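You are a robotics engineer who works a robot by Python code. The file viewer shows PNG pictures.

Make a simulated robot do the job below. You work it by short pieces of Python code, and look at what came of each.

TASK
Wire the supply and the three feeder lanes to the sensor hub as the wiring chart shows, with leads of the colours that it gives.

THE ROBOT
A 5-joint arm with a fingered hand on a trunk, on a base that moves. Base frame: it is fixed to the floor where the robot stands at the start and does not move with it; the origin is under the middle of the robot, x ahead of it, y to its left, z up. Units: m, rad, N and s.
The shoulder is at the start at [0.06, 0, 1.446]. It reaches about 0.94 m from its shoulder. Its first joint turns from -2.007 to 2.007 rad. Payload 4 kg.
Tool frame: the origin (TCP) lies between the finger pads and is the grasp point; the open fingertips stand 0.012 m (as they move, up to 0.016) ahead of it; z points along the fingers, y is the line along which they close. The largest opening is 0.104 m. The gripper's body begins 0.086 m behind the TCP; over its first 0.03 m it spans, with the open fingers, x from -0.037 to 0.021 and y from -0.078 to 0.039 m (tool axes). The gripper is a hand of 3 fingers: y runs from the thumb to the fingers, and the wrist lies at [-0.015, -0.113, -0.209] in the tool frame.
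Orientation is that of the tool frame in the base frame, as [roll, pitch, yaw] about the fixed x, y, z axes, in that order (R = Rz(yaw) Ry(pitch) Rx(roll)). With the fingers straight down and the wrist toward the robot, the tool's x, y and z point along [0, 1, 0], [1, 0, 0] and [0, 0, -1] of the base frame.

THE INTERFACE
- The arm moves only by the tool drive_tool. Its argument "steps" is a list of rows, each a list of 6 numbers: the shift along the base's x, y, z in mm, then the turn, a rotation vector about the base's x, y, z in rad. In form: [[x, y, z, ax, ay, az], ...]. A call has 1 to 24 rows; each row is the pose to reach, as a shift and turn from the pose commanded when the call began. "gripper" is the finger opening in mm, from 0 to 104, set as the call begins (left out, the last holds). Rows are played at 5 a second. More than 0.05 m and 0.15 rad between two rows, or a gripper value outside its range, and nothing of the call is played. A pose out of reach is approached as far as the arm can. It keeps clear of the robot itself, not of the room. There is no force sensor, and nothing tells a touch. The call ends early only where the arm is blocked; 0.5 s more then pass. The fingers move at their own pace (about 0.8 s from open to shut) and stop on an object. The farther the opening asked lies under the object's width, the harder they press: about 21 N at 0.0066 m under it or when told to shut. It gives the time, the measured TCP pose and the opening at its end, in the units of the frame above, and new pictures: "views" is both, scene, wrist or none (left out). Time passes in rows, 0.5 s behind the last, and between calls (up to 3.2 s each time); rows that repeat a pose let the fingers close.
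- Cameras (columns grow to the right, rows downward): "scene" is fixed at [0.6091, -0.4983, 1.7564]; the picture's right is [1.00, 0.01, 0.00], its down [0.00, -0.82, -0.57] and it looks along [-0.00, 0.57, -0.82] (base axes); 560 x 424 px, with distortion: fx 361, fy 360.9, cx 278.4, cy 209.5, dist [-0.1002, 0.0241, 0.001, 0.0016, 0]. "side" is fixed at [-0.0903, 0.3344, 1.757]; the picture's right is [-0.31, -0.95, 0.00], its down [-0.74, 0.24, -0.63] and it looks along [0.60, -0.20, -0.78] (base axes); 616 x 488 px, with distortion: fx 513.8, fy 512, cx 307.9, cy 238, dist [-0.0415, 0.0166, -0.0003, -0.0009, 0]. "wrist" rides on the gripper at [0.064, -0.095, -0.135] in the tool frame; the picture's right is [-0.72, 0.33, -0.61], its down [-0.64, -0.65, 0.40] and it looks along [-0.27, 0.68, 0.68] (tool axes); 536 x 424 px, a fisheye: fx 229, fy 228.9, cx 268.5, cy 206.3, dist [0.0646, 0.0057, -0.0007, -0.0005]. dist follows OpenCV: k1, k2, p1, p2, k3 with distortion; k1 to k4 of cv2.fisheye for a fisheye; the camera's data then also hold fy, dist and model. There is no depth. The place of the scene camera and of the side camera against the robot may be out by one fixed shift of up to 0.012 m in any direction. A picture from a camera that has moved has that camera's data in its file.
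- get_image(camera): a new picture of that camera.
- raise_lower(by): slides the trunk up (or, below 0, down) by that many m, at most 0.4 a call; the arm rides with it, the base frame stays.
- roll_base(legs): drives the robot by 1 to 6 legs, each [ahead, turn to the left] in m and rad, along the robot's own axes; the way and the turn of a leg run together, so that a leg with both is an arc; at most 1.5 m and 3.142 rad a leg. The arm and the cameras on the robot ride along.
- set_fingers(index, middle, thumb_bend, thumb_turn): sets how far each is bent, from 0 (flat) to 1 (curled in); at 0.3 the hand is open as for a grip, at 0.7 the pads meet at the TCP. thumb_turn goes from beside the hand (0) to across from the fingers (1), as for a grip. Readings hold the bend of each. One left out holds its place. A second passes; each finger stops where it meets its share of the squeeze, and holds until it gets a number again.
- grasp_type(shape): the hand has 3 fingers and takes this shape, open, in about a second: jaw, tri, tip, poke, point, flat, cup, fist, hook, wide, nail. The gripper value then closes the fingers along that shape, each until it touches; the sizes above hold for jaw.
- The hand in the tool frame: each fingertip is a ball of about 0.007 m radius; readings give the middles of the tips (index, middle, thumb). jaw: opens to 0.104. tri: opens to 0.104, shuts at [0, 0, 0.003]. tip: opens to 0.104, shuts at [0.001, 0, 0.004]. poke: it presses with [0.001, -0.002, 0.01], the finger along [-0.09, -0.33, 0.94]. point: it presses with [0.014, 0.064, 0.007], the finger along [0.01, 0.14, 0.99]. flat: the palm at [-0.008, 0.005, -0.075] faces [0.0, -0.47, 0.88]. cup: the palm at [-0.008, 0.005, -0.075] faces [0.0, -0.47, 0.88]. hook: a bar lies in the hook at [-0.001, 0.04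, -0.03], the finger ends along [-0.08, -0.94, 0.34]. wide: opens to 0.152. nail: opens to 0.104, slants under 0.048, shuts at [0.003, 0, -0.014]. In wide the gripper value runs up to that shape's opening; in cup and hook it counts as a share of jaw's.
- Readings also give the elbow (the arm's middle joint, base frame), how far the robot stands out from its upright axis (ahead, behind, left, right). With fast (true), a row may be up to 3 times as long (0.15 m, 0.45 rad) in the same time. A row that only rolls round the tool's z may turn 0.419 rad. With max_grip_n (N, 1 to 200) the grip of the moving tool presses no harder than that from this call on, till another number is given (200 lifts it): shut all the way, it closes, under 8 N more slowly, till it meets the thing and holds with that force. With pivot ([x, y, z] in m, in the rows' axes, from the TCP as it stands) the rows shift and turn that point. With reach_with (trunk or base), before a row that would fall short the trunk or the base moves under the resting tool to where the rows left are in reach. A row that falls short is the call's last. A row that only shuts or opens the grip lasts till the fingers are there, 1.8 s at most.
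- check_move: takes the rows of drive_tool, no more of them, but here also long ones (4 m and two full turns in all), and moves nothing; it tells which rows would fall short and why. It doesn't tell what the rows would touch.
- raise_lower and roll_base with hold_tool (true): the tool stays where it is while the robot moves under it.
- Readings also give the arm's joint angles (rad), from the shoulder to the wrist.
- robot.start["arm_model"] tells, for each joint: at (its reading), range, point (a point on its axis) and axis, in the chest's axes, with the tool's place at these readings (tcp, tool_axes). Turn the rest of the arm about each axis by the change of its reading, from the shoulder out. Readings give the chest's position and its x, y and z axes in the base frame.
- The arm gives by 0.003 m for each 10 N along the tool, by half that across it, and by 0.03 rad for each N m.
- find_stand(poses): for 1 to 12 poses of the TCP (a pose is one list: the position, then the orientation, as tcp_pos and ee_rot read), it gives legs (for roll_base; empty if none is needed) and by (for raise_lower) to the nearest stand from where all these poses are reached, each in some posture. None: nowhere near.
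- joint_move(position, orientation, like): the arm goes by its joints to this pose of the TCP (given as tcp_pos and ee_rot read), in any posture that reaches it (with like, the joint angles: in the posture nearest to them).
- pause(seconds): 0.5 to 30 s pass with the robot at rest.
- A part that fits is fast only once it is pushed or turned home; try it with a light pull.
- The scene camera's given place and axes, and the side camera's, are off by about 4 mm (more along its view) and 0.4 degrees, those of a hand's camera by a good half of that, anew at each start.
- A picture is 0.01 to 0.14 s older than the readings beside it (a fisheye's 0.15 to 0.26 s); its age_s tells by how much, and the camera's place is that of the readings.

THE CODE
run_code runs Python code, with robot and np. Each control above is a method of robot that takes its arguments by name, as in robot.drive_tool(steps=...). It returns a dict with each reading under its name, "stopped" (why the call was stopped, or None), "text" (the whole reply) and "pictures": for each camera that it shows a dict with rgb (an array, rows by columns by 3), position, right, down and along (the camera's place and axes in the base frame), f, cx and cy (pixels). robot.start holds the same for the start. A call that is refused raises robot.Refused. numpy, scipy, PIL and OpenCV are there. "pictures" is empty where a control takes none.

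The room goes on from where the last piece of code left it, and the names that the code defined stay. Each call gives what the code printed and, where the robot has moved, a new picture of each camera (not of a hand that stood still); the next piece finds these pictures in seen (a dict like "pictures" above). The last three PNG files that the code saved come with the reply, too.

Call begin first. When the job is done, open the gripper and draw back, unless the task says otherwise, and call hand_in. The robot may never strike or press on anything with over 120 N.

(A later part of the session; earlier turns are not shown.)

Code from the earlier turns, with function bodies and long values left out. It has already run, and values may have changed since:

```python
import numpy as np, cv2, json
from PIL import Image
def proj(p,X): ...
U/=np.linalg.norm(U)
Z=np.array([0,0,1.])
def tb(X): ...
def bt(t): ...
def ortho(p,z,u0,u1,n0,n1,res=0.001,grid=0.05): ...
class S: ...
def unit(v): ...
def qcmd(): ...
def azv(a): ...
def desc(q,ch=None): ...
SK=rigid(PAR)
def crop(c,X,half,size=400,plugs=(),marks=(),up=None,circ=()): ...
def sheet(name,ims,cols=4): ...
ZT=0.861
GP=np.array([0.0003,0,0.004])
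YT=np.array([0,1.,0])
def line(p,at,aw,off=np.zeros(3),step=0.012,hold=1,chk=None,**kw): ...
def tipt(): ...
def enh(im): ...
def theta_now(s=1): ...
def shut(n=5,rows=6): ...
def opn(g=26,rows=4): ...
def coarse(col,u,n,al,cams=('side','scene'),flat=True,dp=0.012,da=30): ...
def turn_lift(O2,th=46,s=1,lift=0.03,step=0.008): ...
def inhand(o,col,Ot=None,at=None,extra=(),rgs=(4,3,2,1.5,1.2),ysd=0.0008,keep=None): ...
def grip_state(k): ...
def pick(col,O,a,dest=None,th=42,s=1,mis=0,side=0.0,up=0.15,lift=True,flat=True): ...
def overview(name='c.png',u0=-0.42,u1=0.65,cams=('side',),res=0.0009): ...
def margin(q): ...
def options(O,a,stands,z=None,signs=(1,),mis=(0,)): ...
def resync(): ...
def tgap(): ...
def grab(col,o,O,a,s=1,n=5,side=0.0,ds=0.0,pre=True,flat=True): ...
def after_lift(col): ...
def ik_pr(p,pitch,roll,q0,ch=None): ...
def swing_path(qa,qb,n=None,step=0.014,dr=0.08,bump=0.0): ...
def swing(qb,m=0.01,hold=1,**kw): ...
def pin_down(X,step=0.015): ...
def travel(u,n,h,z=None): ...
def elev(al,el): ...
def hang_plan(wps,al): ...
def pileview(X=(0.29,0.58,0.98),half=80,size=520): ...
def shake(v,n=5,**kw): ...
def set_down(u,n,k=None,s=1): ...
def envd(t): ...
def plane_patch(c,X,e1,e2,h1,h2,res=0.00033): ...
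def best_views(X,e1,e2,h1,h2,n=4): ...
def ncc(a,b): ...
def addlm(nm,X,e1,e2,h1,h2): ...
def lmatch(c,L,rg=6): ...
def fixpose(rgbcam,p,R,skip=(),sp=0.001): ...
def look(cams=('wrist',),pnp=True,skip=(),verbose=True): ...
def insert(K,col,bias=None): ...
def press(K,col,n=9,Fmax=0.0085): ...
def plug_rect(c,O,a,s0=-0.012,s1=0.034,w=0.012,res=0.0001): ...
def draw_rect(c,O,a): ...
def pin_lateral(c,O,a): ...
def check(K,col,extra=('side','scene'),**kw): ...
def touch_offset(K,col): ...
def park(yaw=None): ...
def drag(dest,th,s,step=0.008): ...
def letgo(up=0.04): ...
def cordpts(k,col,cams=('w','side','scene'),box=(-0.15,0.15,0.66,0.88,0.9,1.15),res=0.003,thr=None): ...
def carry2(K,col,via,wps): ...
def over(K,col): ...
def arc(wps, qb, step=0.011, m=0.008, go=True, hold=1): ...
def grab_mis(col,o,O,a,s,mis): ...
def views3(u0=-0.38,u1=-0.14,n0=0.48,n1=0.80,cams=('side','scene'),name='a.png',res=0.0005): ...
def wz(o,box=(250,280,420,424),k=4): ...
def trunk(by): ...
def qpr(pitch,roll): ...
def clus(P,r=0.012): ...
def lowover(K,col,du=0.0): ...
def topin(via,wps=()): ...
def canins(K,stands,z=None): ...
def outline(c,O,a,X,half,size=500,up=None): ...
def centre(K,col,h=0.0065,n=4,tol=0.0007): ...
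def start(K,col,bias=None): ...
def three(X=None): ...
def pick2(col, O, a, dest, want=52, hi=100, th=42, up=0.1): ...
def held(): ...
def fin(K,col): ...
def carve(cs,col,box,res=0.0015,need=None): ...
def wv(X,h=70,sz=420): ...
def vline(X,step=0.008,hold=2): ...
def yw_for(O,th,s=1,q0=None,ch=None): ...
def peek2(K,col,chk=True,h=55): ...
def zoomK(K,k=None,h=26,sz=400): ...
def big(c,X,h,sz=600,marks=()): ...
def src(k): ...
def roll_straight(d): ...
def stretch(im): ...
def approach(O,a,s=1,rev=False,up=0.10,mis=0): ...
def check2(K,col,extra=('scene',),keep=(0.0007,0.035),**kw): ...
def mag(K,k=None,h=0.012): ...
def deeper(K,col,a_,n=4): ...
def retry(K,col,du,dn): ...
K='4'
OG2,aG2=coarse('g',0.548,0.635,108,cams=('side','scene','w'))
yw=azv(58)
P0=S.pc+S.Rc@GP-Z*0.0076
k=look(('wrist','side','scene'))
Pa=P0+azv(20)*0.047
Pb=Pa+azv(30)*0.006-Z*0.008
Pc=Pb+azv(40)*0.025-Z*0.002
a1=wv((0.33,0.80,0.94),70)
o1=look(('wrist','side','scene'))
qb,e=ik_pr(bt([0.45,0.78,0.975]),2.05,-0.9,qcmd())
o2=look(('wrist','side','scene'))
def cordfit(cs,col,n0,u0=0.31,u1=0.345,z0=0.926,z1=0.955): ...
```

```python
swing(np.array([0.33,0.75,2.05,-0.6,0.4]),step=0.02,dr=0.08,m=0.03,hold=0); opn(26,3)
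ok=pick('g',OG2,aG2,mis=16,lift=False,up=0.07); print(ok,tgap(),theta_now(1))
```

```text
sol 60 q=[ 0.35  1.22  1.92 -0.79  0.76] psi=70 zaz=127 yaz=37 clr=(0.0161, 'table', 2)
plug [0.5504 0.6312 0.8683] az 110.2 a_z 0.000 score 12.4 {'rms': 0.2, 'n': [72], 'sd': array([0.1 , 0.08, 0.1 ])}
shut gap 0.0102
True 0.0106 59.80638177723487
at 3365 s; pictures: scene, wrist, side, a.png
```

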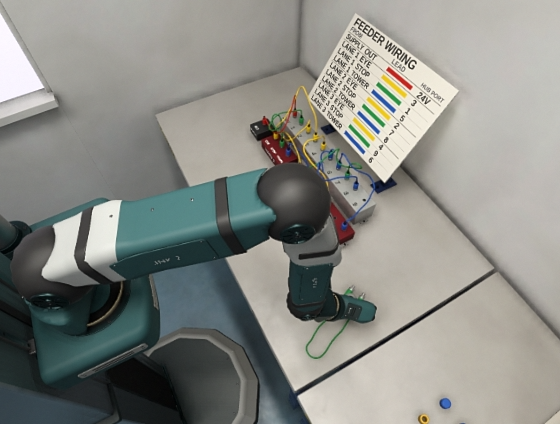

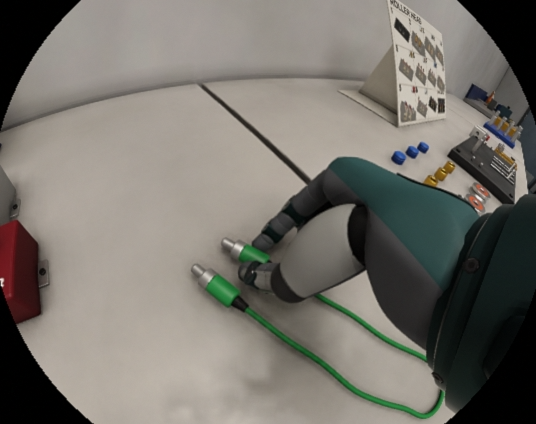

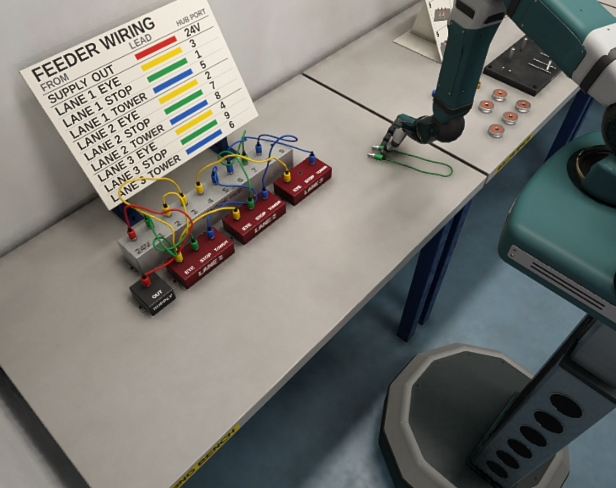

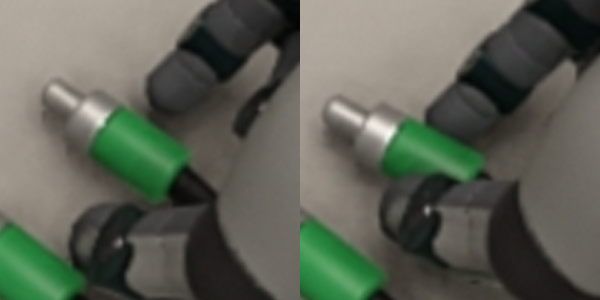

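```python
drag((0.555,0.68),100,1); turn_lift(bt([0.535,0.695,0]),42,1); held(); S.ims=[]; after_lift('g'); sheet('a.png',S.ims,3)
sheet('b.png',wv((0.53,0.62,0.88),90),3)
```

```text
lifted gap 0.0075 theta 42
inhand O [ 0.  -3.1  5.1] th 44.7 ay -3.3 tip [19.3 -4.7 24.5] fwd 1.7 gap 0.0075 {'rms': 0.32, 'n': [52, 44, 55], 'sd': array([0.29, 0.1 , 0.36])}
at 3381 s; pictures: scene, wrist, side, a.png, b.png
```

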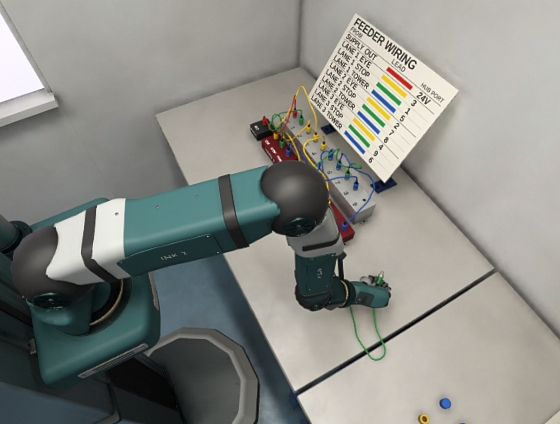

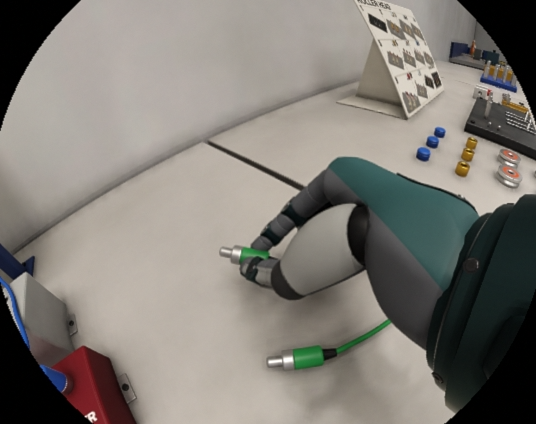

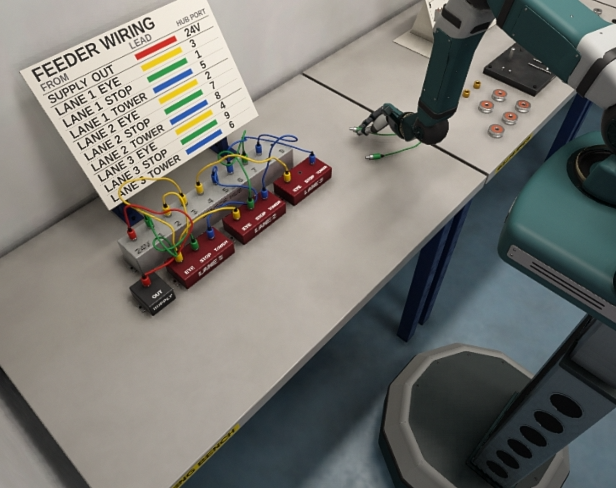

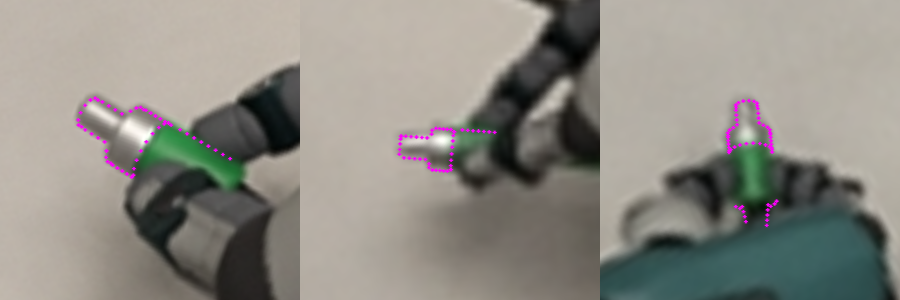

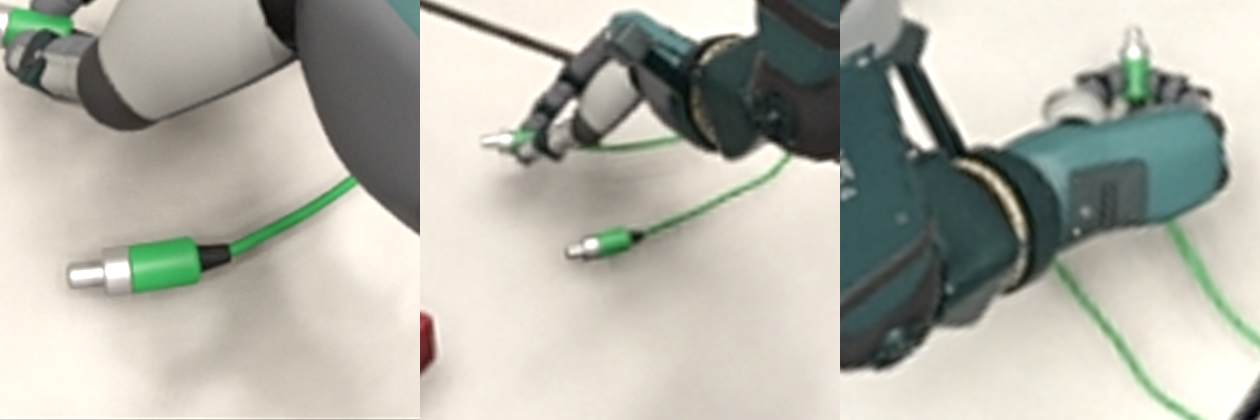

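```python
K='3S'; S.K=K; topin((0.47,0.67,0.96),[(0.40,0.635,0.945),(0.335,0.632,0.922)]); lowover(K,'g',du=0.003); sheet('b.png',three((0.33,0.69,0.96)),3); sheet('c.png',mag(K,S.k),4)
```

```text
q=[ 0.07  0.93  2.1  -0.89 -0.98] psi=86 zaz=41 yaz=127 clr=(0.098, 'plugs', 2)
Traceback (most recent call last):
  File "code301", line 1, in <module>
    K='3S'; S.K=K; topin((0.47,0.67,0.96),[(0.40,0.635,0.945),(0.335,0.632,0.922)]); lowover(K,'g',du=0.003); sheet('b.png',three((0.33,0.69,0.96)),3); sheet('c.png',mag(K,S.k),4)
                   ~~~~~^^^^^^^^^^^^^^^^^^^^^^^^^^^^^^^^^^^^^^^^^^^^^^^^^^^^^^^^^^^
  File "code131", line 13, in topin
    pin_down(bt(via))
    ~~~~~~~~^^^^^^^^^
  File "code65", line 18, in pin_down
    qb=min(sols,key=lambda q:np.abs(q-q0).sum()); print(desc(qb)); swing(qb,step=step); held()
                                                                                        ~~~~^^
  File "code162", line 2, in held
    g=tgap(); assert 0.0015<g<0.0145,('lost',g,S.r['finger_gap'])
                     ^^^^^^^^^^^^^^^
AssertionError: ('lost', np.float64(-0.0034000000000000002), 0.0)
at 3389 s; pictures: scene, wrist, side
```

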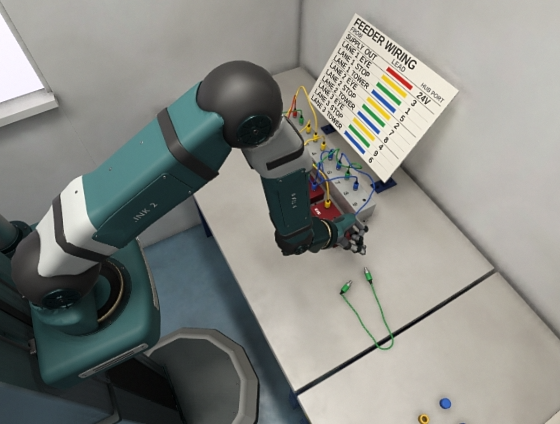

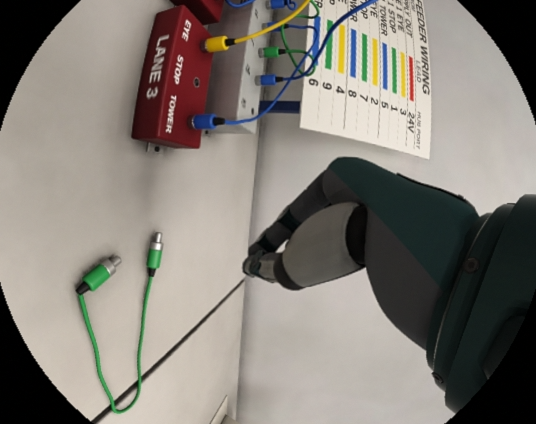

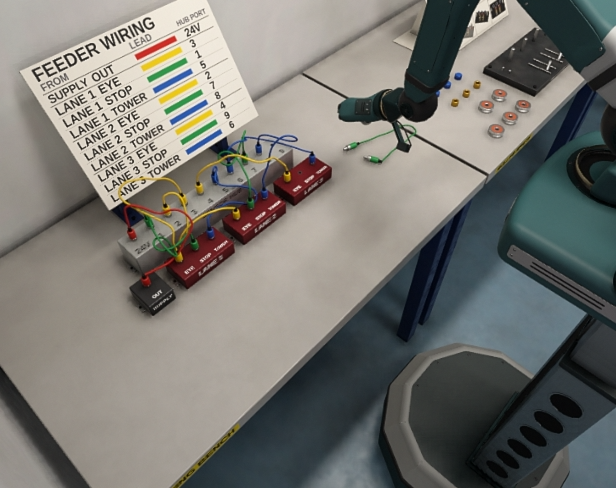

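```python
S.K=None; opn(26,3); qb,e=ik_pr(bt([0.62,0.66,0.98]),2.4,-0.3,qcmd()); swing(qb,step=0.015,dr=0.08,hold=3); k=look(('wrist','side','scene')); S.w=k['w']
Image.fromarray(ortho(k['w'],ZT+0.003,0.44,0.72,0.54,0.76,0.0003)).save('a.png')
park(-0.55); overview(cams=('side','scene'),u0=0.2,u1=0.8,res=0.0006)
```

```text
at 3400 s; pictures: scene, wrist, side, a.png, c.png
```

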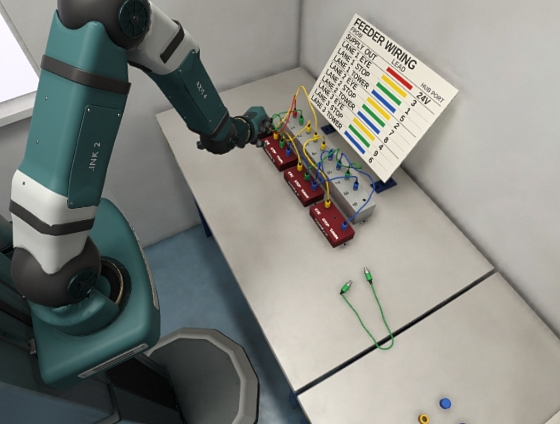

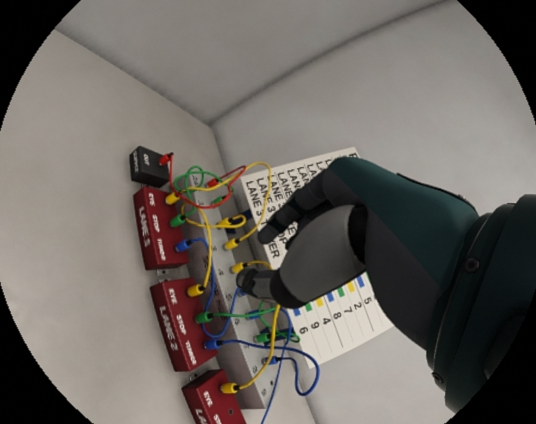

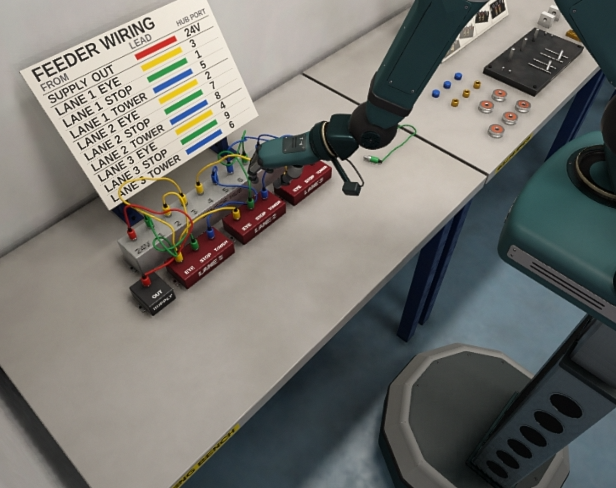

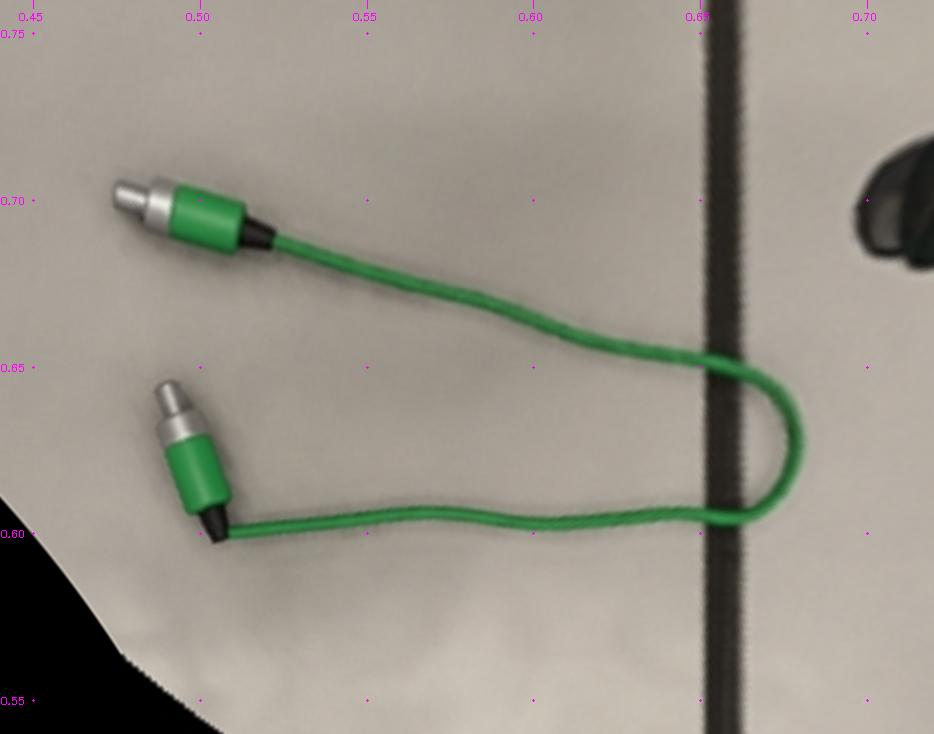

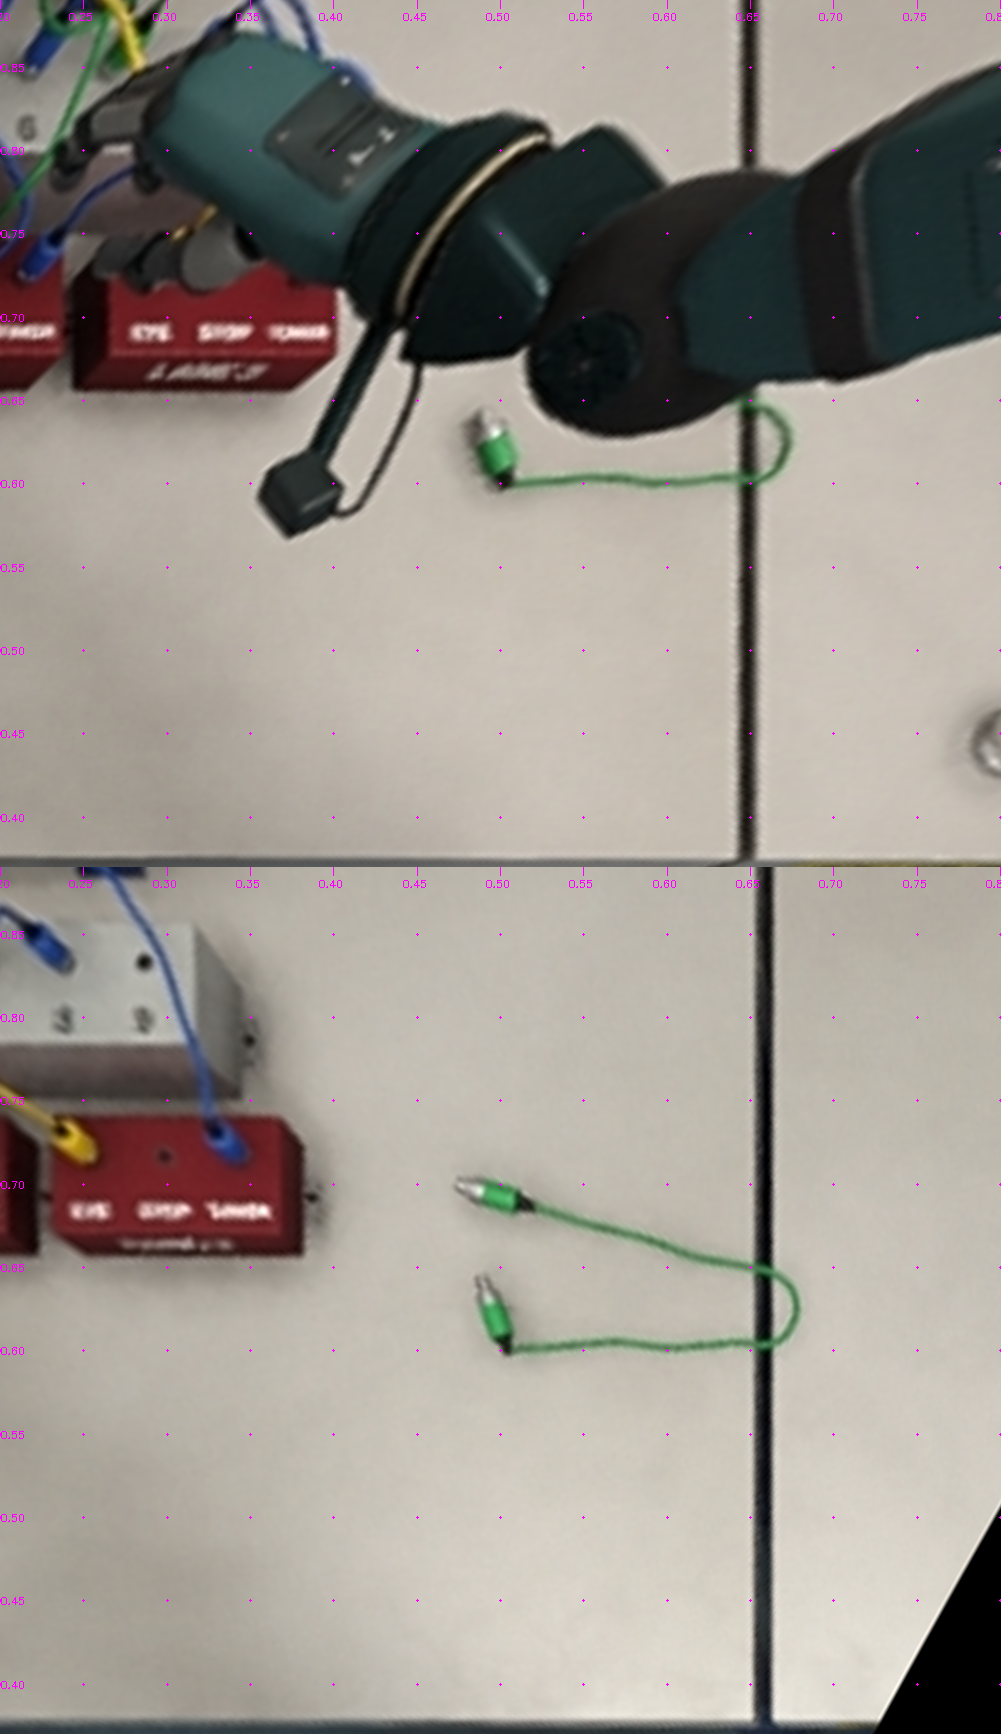

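```python
import inspect
overview(cams=('side','scene'),u0=-0.2,u1=0.75)
Image.fromarray(S.scene['rgb']).resize((1120,848),Image.LANCZOS).save('a.png')
O2,a2=coarse('g',0.502,0.695,166); O1,a1=coarse('g',0.499,0.618,110)
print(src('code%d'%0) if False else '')
print(S.r['tcp_pos'],desc(qcmd()))
```

```text
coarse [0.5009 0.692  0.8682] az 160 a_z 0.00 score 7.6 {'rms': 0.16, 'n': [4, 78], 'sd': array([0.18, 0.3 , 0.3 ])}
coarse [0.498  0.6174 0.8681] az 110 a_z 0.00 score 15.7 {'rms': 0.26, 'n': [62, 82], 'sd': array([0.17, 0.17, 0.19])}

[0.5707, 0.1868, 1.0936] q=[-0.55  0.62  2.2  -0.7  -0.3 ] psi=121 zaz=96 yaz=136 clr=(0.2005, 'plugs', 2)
at 3400 s; pictures: c.png, a.png
```

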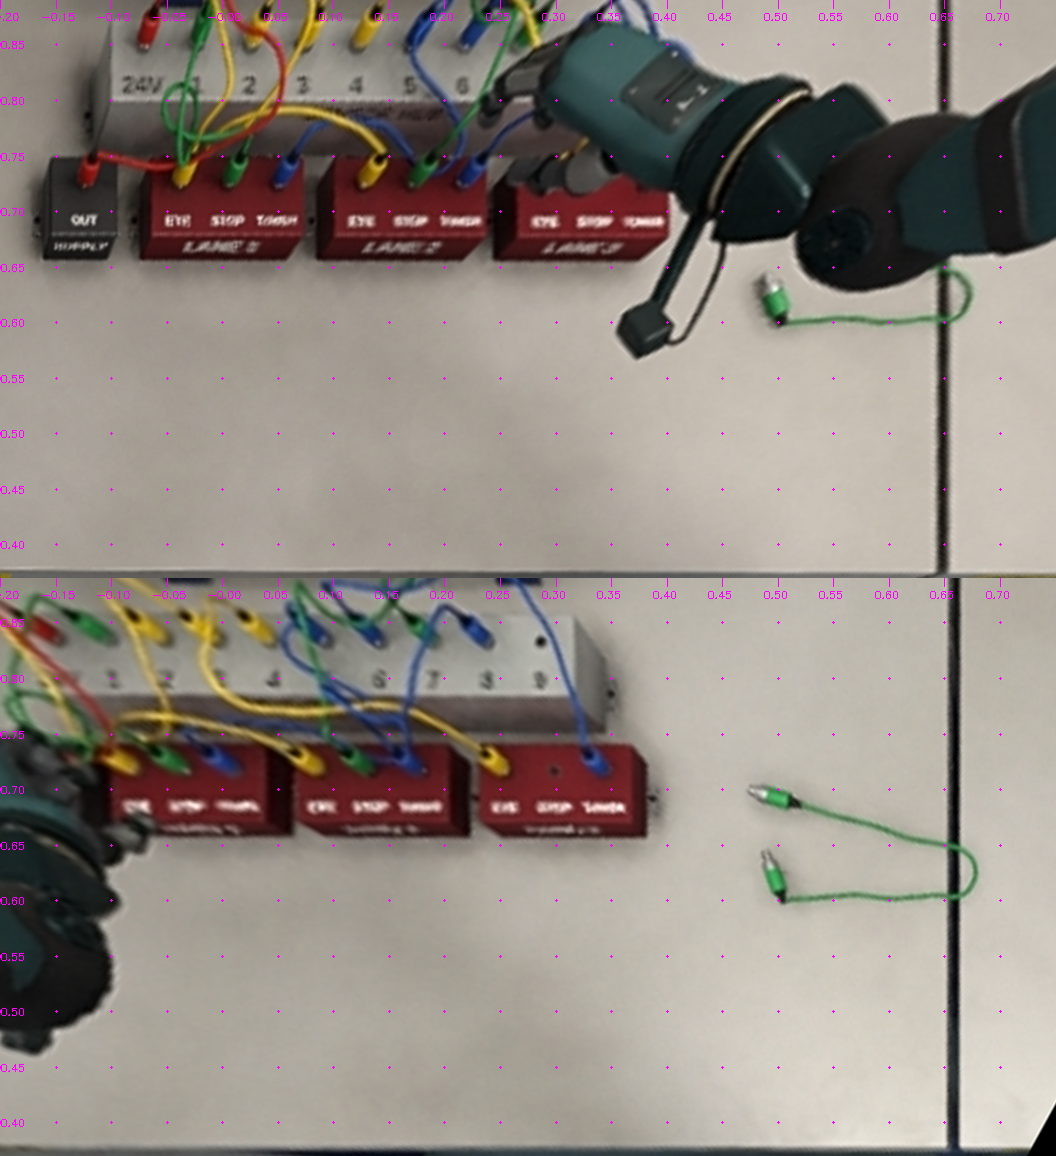

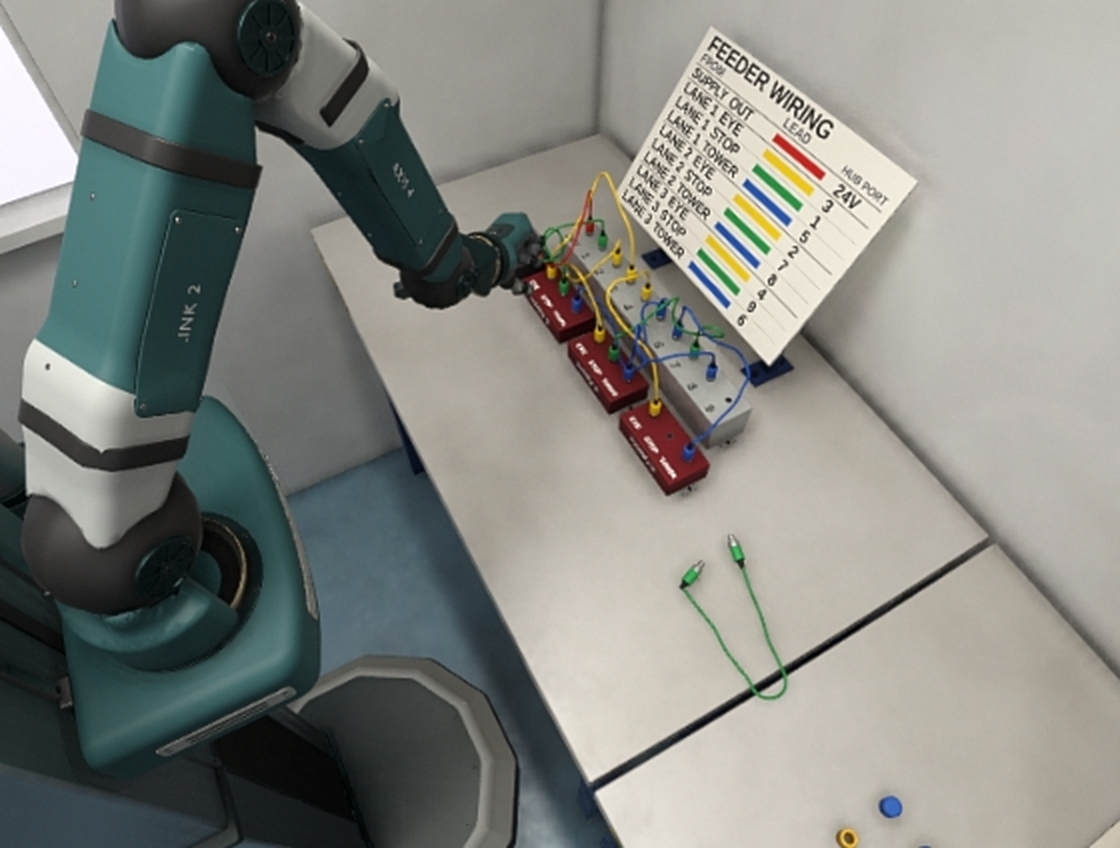

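```python
swing(np.array([0.1,0.72,2.1,-0.6,0.2]),step=0.025,dr=0.08,m=0.03,hold=2)
k=look(('wrist','side','scene')); S.w=k['w'];S.side=k['side'];S.scene=k['scene']
O2,a2=coarse('g',0.501,0.693,163,cams=('side','scene','w'))
ok=pick('g',O2,a2,lift=False,up=0.07); print(ok,tgap(),theta_now(1))
```

```text
pnp 9 bad ['f3S-18'] true-cmd [0.8 1.2 0.2]
coarse [0.5003 0.692  0.8682] az 164 a_z -0.01 score 28.0 {'rms': 0.26, 'n': [77, 82, 79], 'sd': array([0.14, 0.11, 0.21])}
  sol 86 q=[ 0.2   1.19  1.66 -0.36  0.1 ] psi=78 zaz=164 yaz=74 clr=(0.0191, 'table', 2)
plug [0.5013 0.6916 0.8683] az 164.0 a_z -0.000 score 13.3 {'rms': 0.26, 'n': [71], 'sd': array([0.09, 0.09, 0.1 ])}
plug [0.5011 0.6919 0.8683] az 167.3 a_z -0.000 score 10.8 {'rms': 0.27, 'n': [47], 'sd': array([0.14, 0.11, 0.1 ])}
   off along 0.4 side 1.2 yaw 3
shut gap 0.0085
True 0.011099999999999997 86.68102311791391
at 3414 s; pictures: scene, wrist, side, a.png
```

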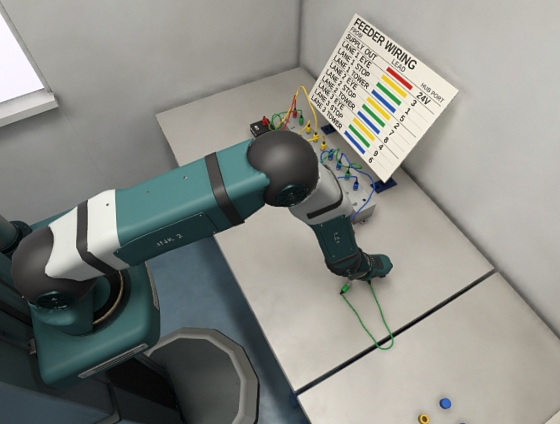

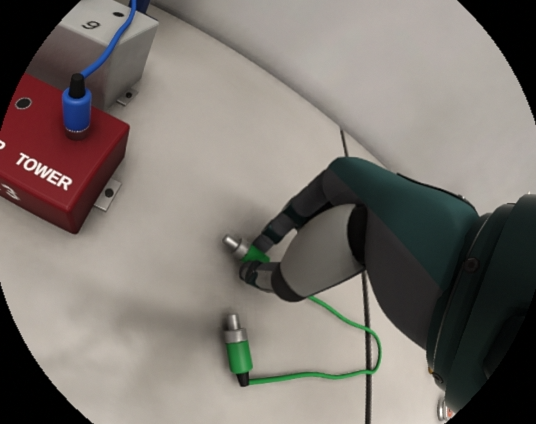

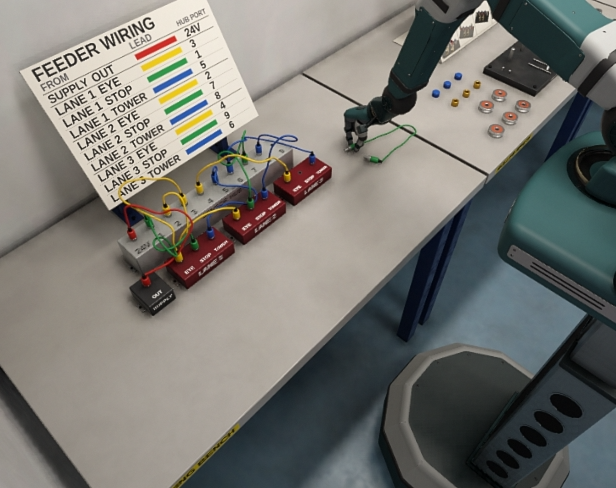

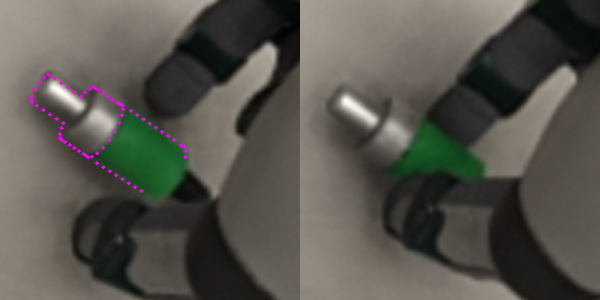

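```python
drag((0.455,0.685),70,1); turn_lift(bt([0.44,0.672,0]),42,1); held(); S.ims=[]; after_lift('g'); sheet('a.png',S.ims,3)
k=look(('wrist','side','scene')); print(np.round(S.Ot*1000,1),np.round(S.at,3),np.round(np.array(grip_state(k))*1000,1),tgap())
sheet('b.png',wv((0.50,0.63,0.88),90),3)
```

```text
lifted gap 0.0076 theta 42
pnp 7 bad [] true-cmd [-1.5  0.9 -1.1]
inhand O [-0.3 -2.7  3.5] th 46.6 ay -3.9 tip [19.6 -4.6 22.3] fwd 1.4 gap 0.0076 {'rms': 0.34, 'n': [50, 47, 54], 'sd': array([0.28, 0.12, 0.35])}
pnp 7 bad [] true-cmd [-1.5  0.9 -1. ]
[-0.3 -2.7  3.5] [ 0.725 -0.068  0.685] [-1.5  1.5] 0.0048000000000000004
at 3423 s; pictures: scene, wrist, side, a.png, b.png
```

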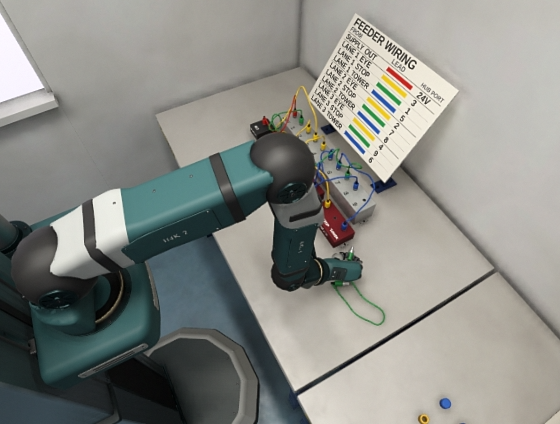

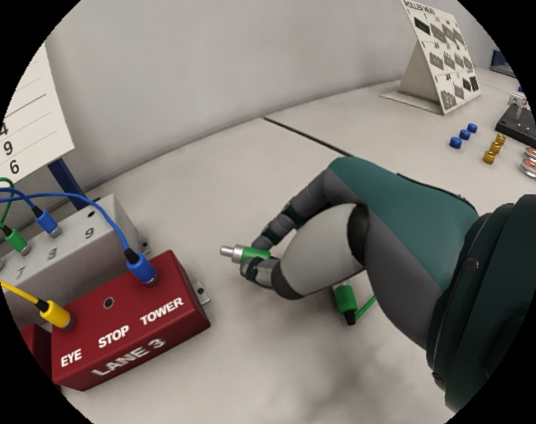

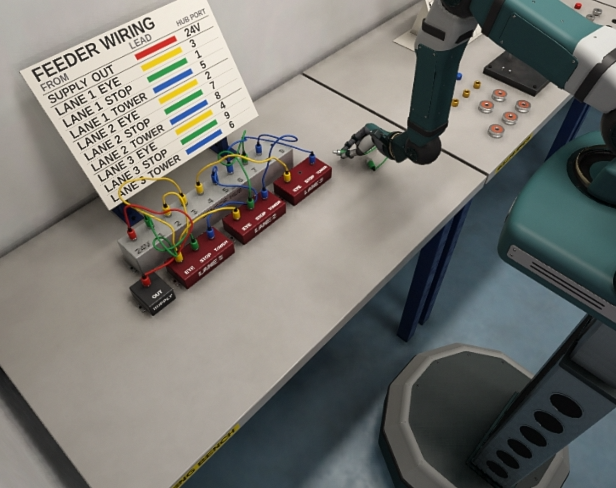

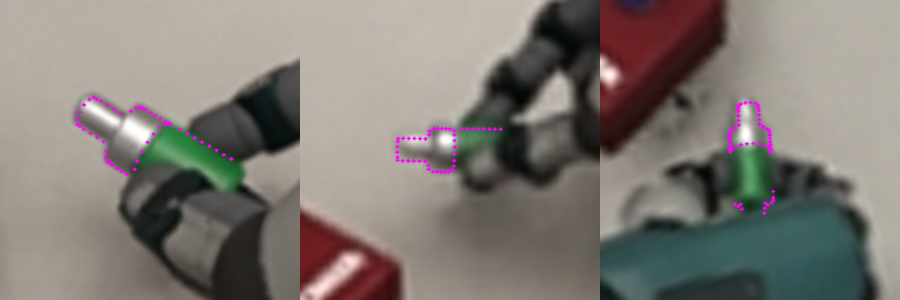

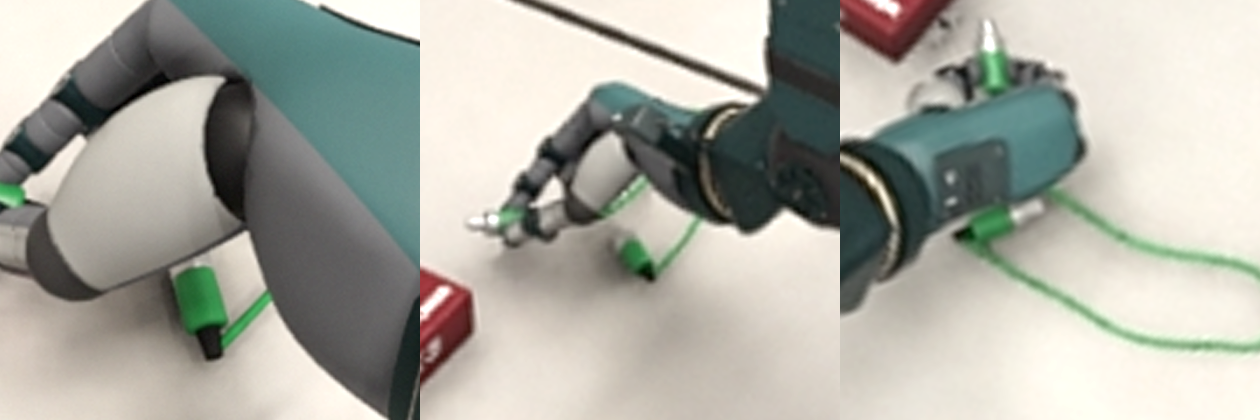

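```python
print(S.r['fingertips'],S.r['finger_gap']); print({k_:v for k_,v in S.r.items() if k_ not in('pictures','text')})
X=S.plug[0]; sheet('a.png',[stretch(crop(k[c],X,h,460)) for c,h in (('w',36),('scene',16),('side',22))],3)
```

```text
[[0.0014, 0.0079, 0.0049], [-0.0097, -0.0027, -0.0566], [0.0022, -0.0114, 0.0022]] 0.0076
{'stopped': None, 'time_s': 3423.1, 'tcp_pos': [0.7991, -0.0676, 0.9001], 'ee_rot': [-3.138, -0.84, 1.15], 'finger_gap': 0.0076, 'shape': 'tip', 'bend': [0.69, 1.0, 0.66, 1.0], 'fingertips': [[0.0014, 0.0079, 0.0049], [-0.0097, -0.0027, -0.0566], [0.0022, -0.0114, 0.0022]], 'joint angles': [0.136, 1.26, 0.0, 1.932, 0.0, -1.058, 1.077], 'elbow': [0.6127, -0.1802, 1.3829], 'trunk travel left (down, up)': [-0.83, 0.16], 'robot x, y, heading': [0.2434, -0.3273, 0.498], 'stands out': [0.63, 0.286, 0.326, 0.326], 'chest position': [0.2443, -0.3259, 1.3171], 'chest axes': [[0.8788, 0.4772, -0.0001], [-0.4772, 0.8788, 0.0], [0.0, 0.0001, 1.0]]}
at 3423 s; pictures: a.png
```

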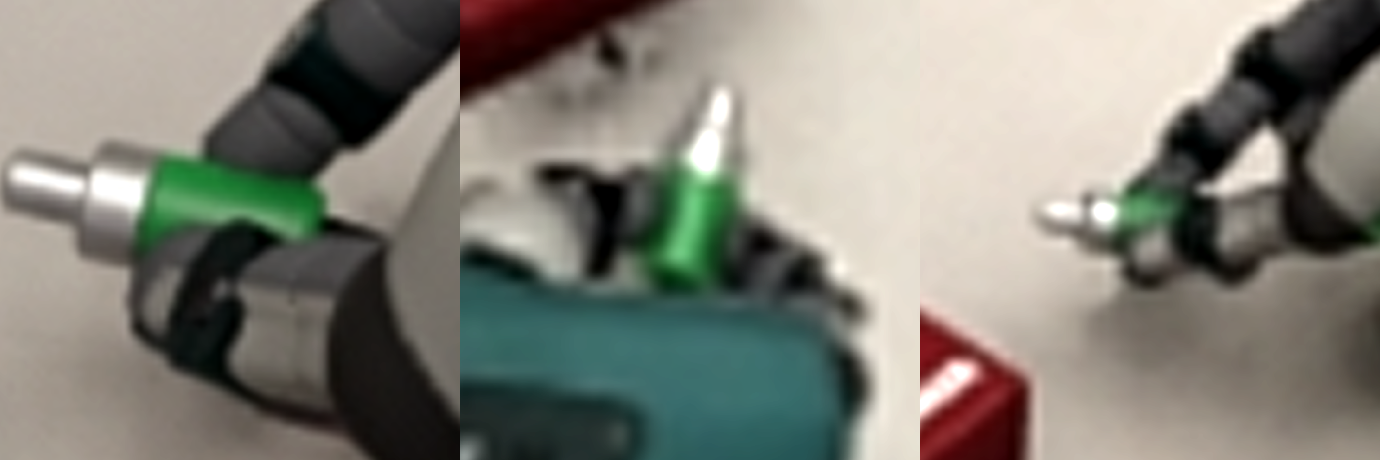

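```python
yw=unit(S.Rc[:,1]*[1,1,0]); G=S.G.copy(); print(np.round(tb(G),4),np.round(tb(S.pc+S.Rc@GP),4))
line(G+Z*0.004,YT,yw,GP,0.008,hold=1); print(tgap(),S.r['fingertips'])
line(G-Z*0.002,YT,yw,GP,0.003,hold=2); print(tgap(),S.r['fingertips'])
k=look(('wrist','side','scene')); S.ims=[]; inhand(k,'g',extra=('side','scene'),rgs=(4,3,2,1.5)); print(np.round(tb(S.plug[0]),4),np.round(tb(S.plug[1]),3))
T=np.array(S.r['fingertips']); print(np.round(tb(k['p']+T@k['R'].T),4))
X=S.plug[0]; sheet('a.png',[stretch(crop(k[c],X,h,460)) for c,h in (('w',36),('scene',16),('side',22))],3)
```

```text
[0.455  0.685  0.8685] [0.44   0.672  0.8985]
0.004599999999999998 [[0.0014, 0.0079, 0.0049], [-0.0097, -0.0027, -0.0566], [-0.0004, -0.0112, 0.0034]]
0.0054 [[0.0014, 0.0079, 0.0049], [-0.0092, -0.0025, -0.0559], [0.0013, -0.012, 0.0018]]
pnp 4 bad ['f3S+18'] true-cmd [-1.2  1.4  1.9]
inhand O [-0.6 -2.7  4.1] th 45.8 ay -6.3 tip [19.  -5.7 23. ] fwd 1.5 gap 0.0062 {'rms': 0.29, 'n': [44, 39, 49], 'sd': array([0.31, 0.12, 0.39])}
[0.452  0.6843 0.8677] [-0.691  0.722  0.026]
[[0.4593 0.6923 0.8685]
 [0.4808 0.646  0.902 ]
 [0.4442 0.6779 0.87  ]]
at 3426 s; pictures: scene, wrist, side, a.png
```

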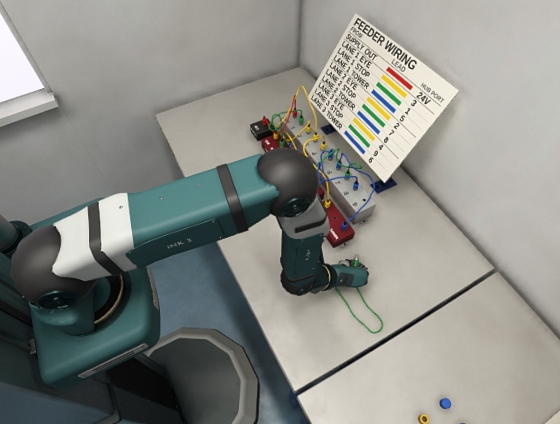

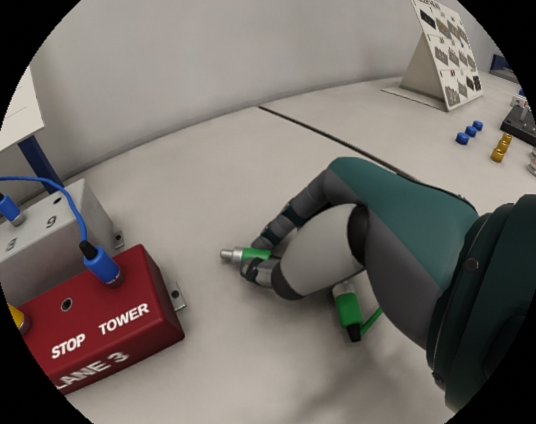

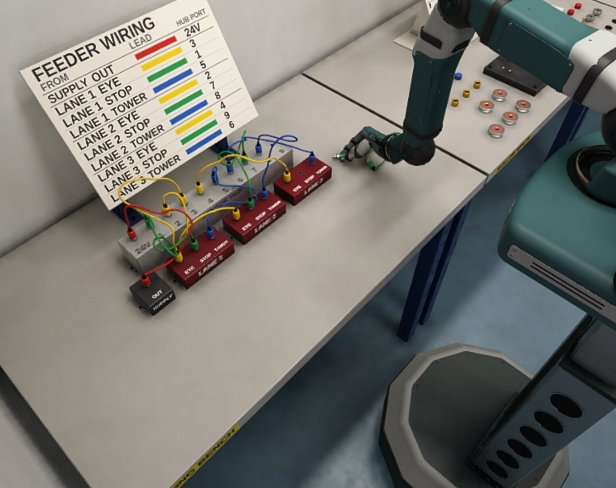

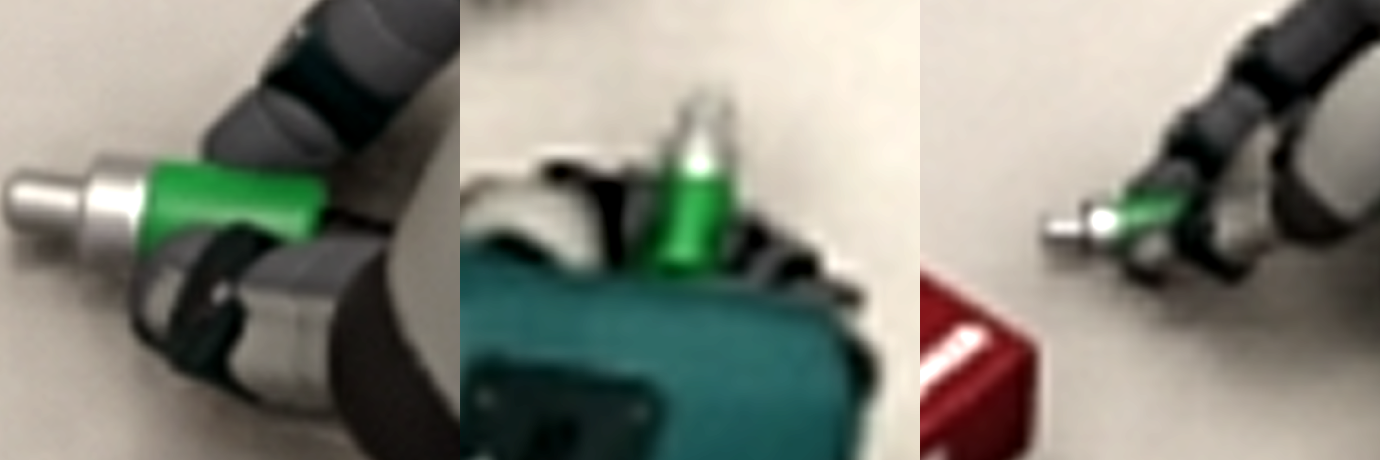

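```python
opn(20,4); k=look(('wrist','side','scene')); X=S.plug[0]; ims=[stretch(crop(k['w'],X,36,460))]
line(G-Z*0.001,YT,yw,GP,0.003,hold=1); shut(5,8); line(G-Z*0.0025,YT,yw,GP,0.003,hold=1); print(tgap(),S.r['fingertips'])
k=look(('wrist','side','scene')); ims.append(stretch(crop(k['w'],X,36,460)))
line(G+Z*0.006,YT,yw,GP,0.004,hold=1); shut(8,4); print(tgap(),S.r['fingertips'])
k=look(('wrist','side','scene')); inhand(k,'g',extra=('side','scene'),rgs=(5,4,3,2,1.5)); ims.append(stretch(crop(k['w'],S.plug[0],36,460))); sheet('a.png',ims,3)
```

```text
pnp 4 bad ['f3S+18'] true-cmd [-1.1  1.   2.1]
shut gap 0.0123
0.0106 [[0.0011, 0.0122, 0.0035], [-0.0096, -0.0036, -0.0521], [0.0008, -0.0129, 0.0032]]
pnp 4 bad ['f3S+18'] true-cmd [-1.6  1.   2.3]
shut gap 0.0138
0.011399999999999999 [[-0.0003, 0.0131, 0.0032], [-0.0089, -0.0022, -0.0538], [-0.0002, -0.0128, 0.003]]
pnp 4 bad ['f3S+18'] true-cmd [-0.8  0.8  1.2]
inhand O [-2.2  0.   3.2] th 40.8 ay -8.8 tip [15.4 -4.2 23.7] fwd 1.6 gap 0.0138 {'rms': 0.31, 'n': [41, 36, 45], 'sd': array([0.31, 0.12, 0.4 ])}
at 3436 s; pictures: scene, wrist, side, a.png
```

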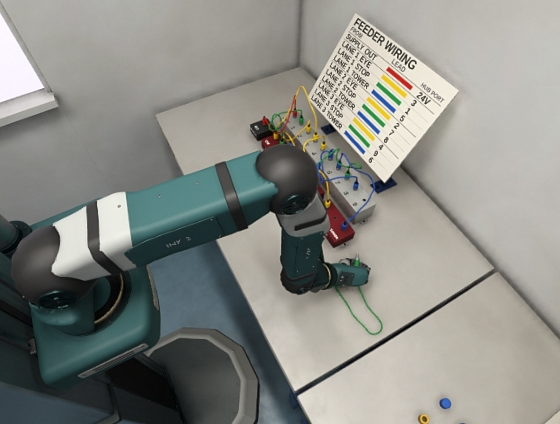

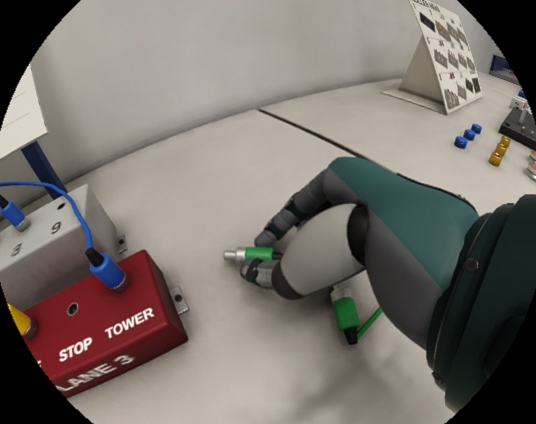

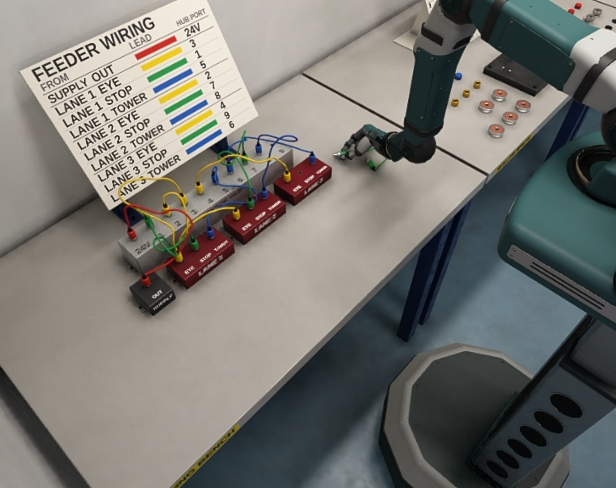

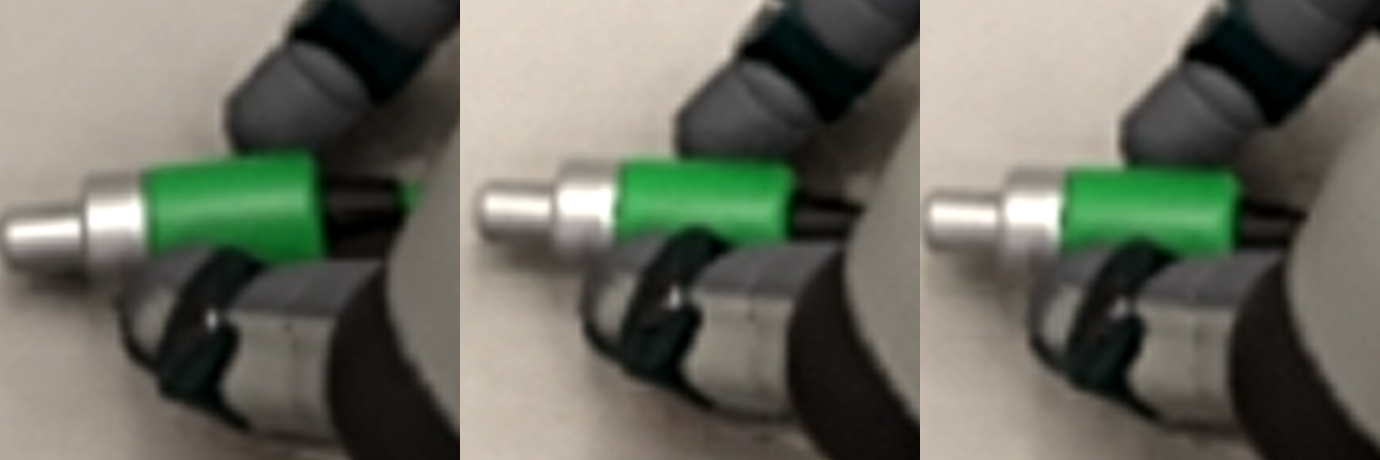

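```python
shut(8,6); print(tgap(),S.r['fingertips'])
line(G+Z*0.02,YT,yw,GP,0.005,hold=2); print(tgap(),S.r['finger_gap'],S.r['fingertips'])
k=look(('wrist','side','scene')); inhand(k,'g',extra=('side','scene'),rgs=(5,4,3,2,1.5)); print(np.round(np.array(grip_state(k))*1000,1))
X=S.plug[0]; sheet('a.png',[stretch(crop(k[c],X,h,460)) for c,h in (('w',36),('scene',16),('side',22))],3)
```

```text
shut gap 0.0138
0.011399999999999999 [[-0.0003, 0.0131, 0.0032], [-0.0089, -0.0022, -0.0538], [-0.0002, -0.0128, 0.003]]
0.011500000000000002 0.0139 [[0.0018, 0.0122, 0.0027], [-0.0087, -0.0036, -0.0554], [0.002, -0.0138, 0.0033]]
pnp 4 bad ['f3S+18'] true-cmd [-0.4  1.6  1. ]
inhand O [-1.2 -0.6  2.7] th 41.0 ay -7.5 tip [16.6 -4.2 23.2] fwd 2.1 gap 0.0138 {'rms': 0.32, 'n': [47, 41, 46], 'sd': array([0.3 , 0.11, 0.37])}
[-1.6  2.1]
at 3439 s; pictures: scene, wrist, side, a.png
```

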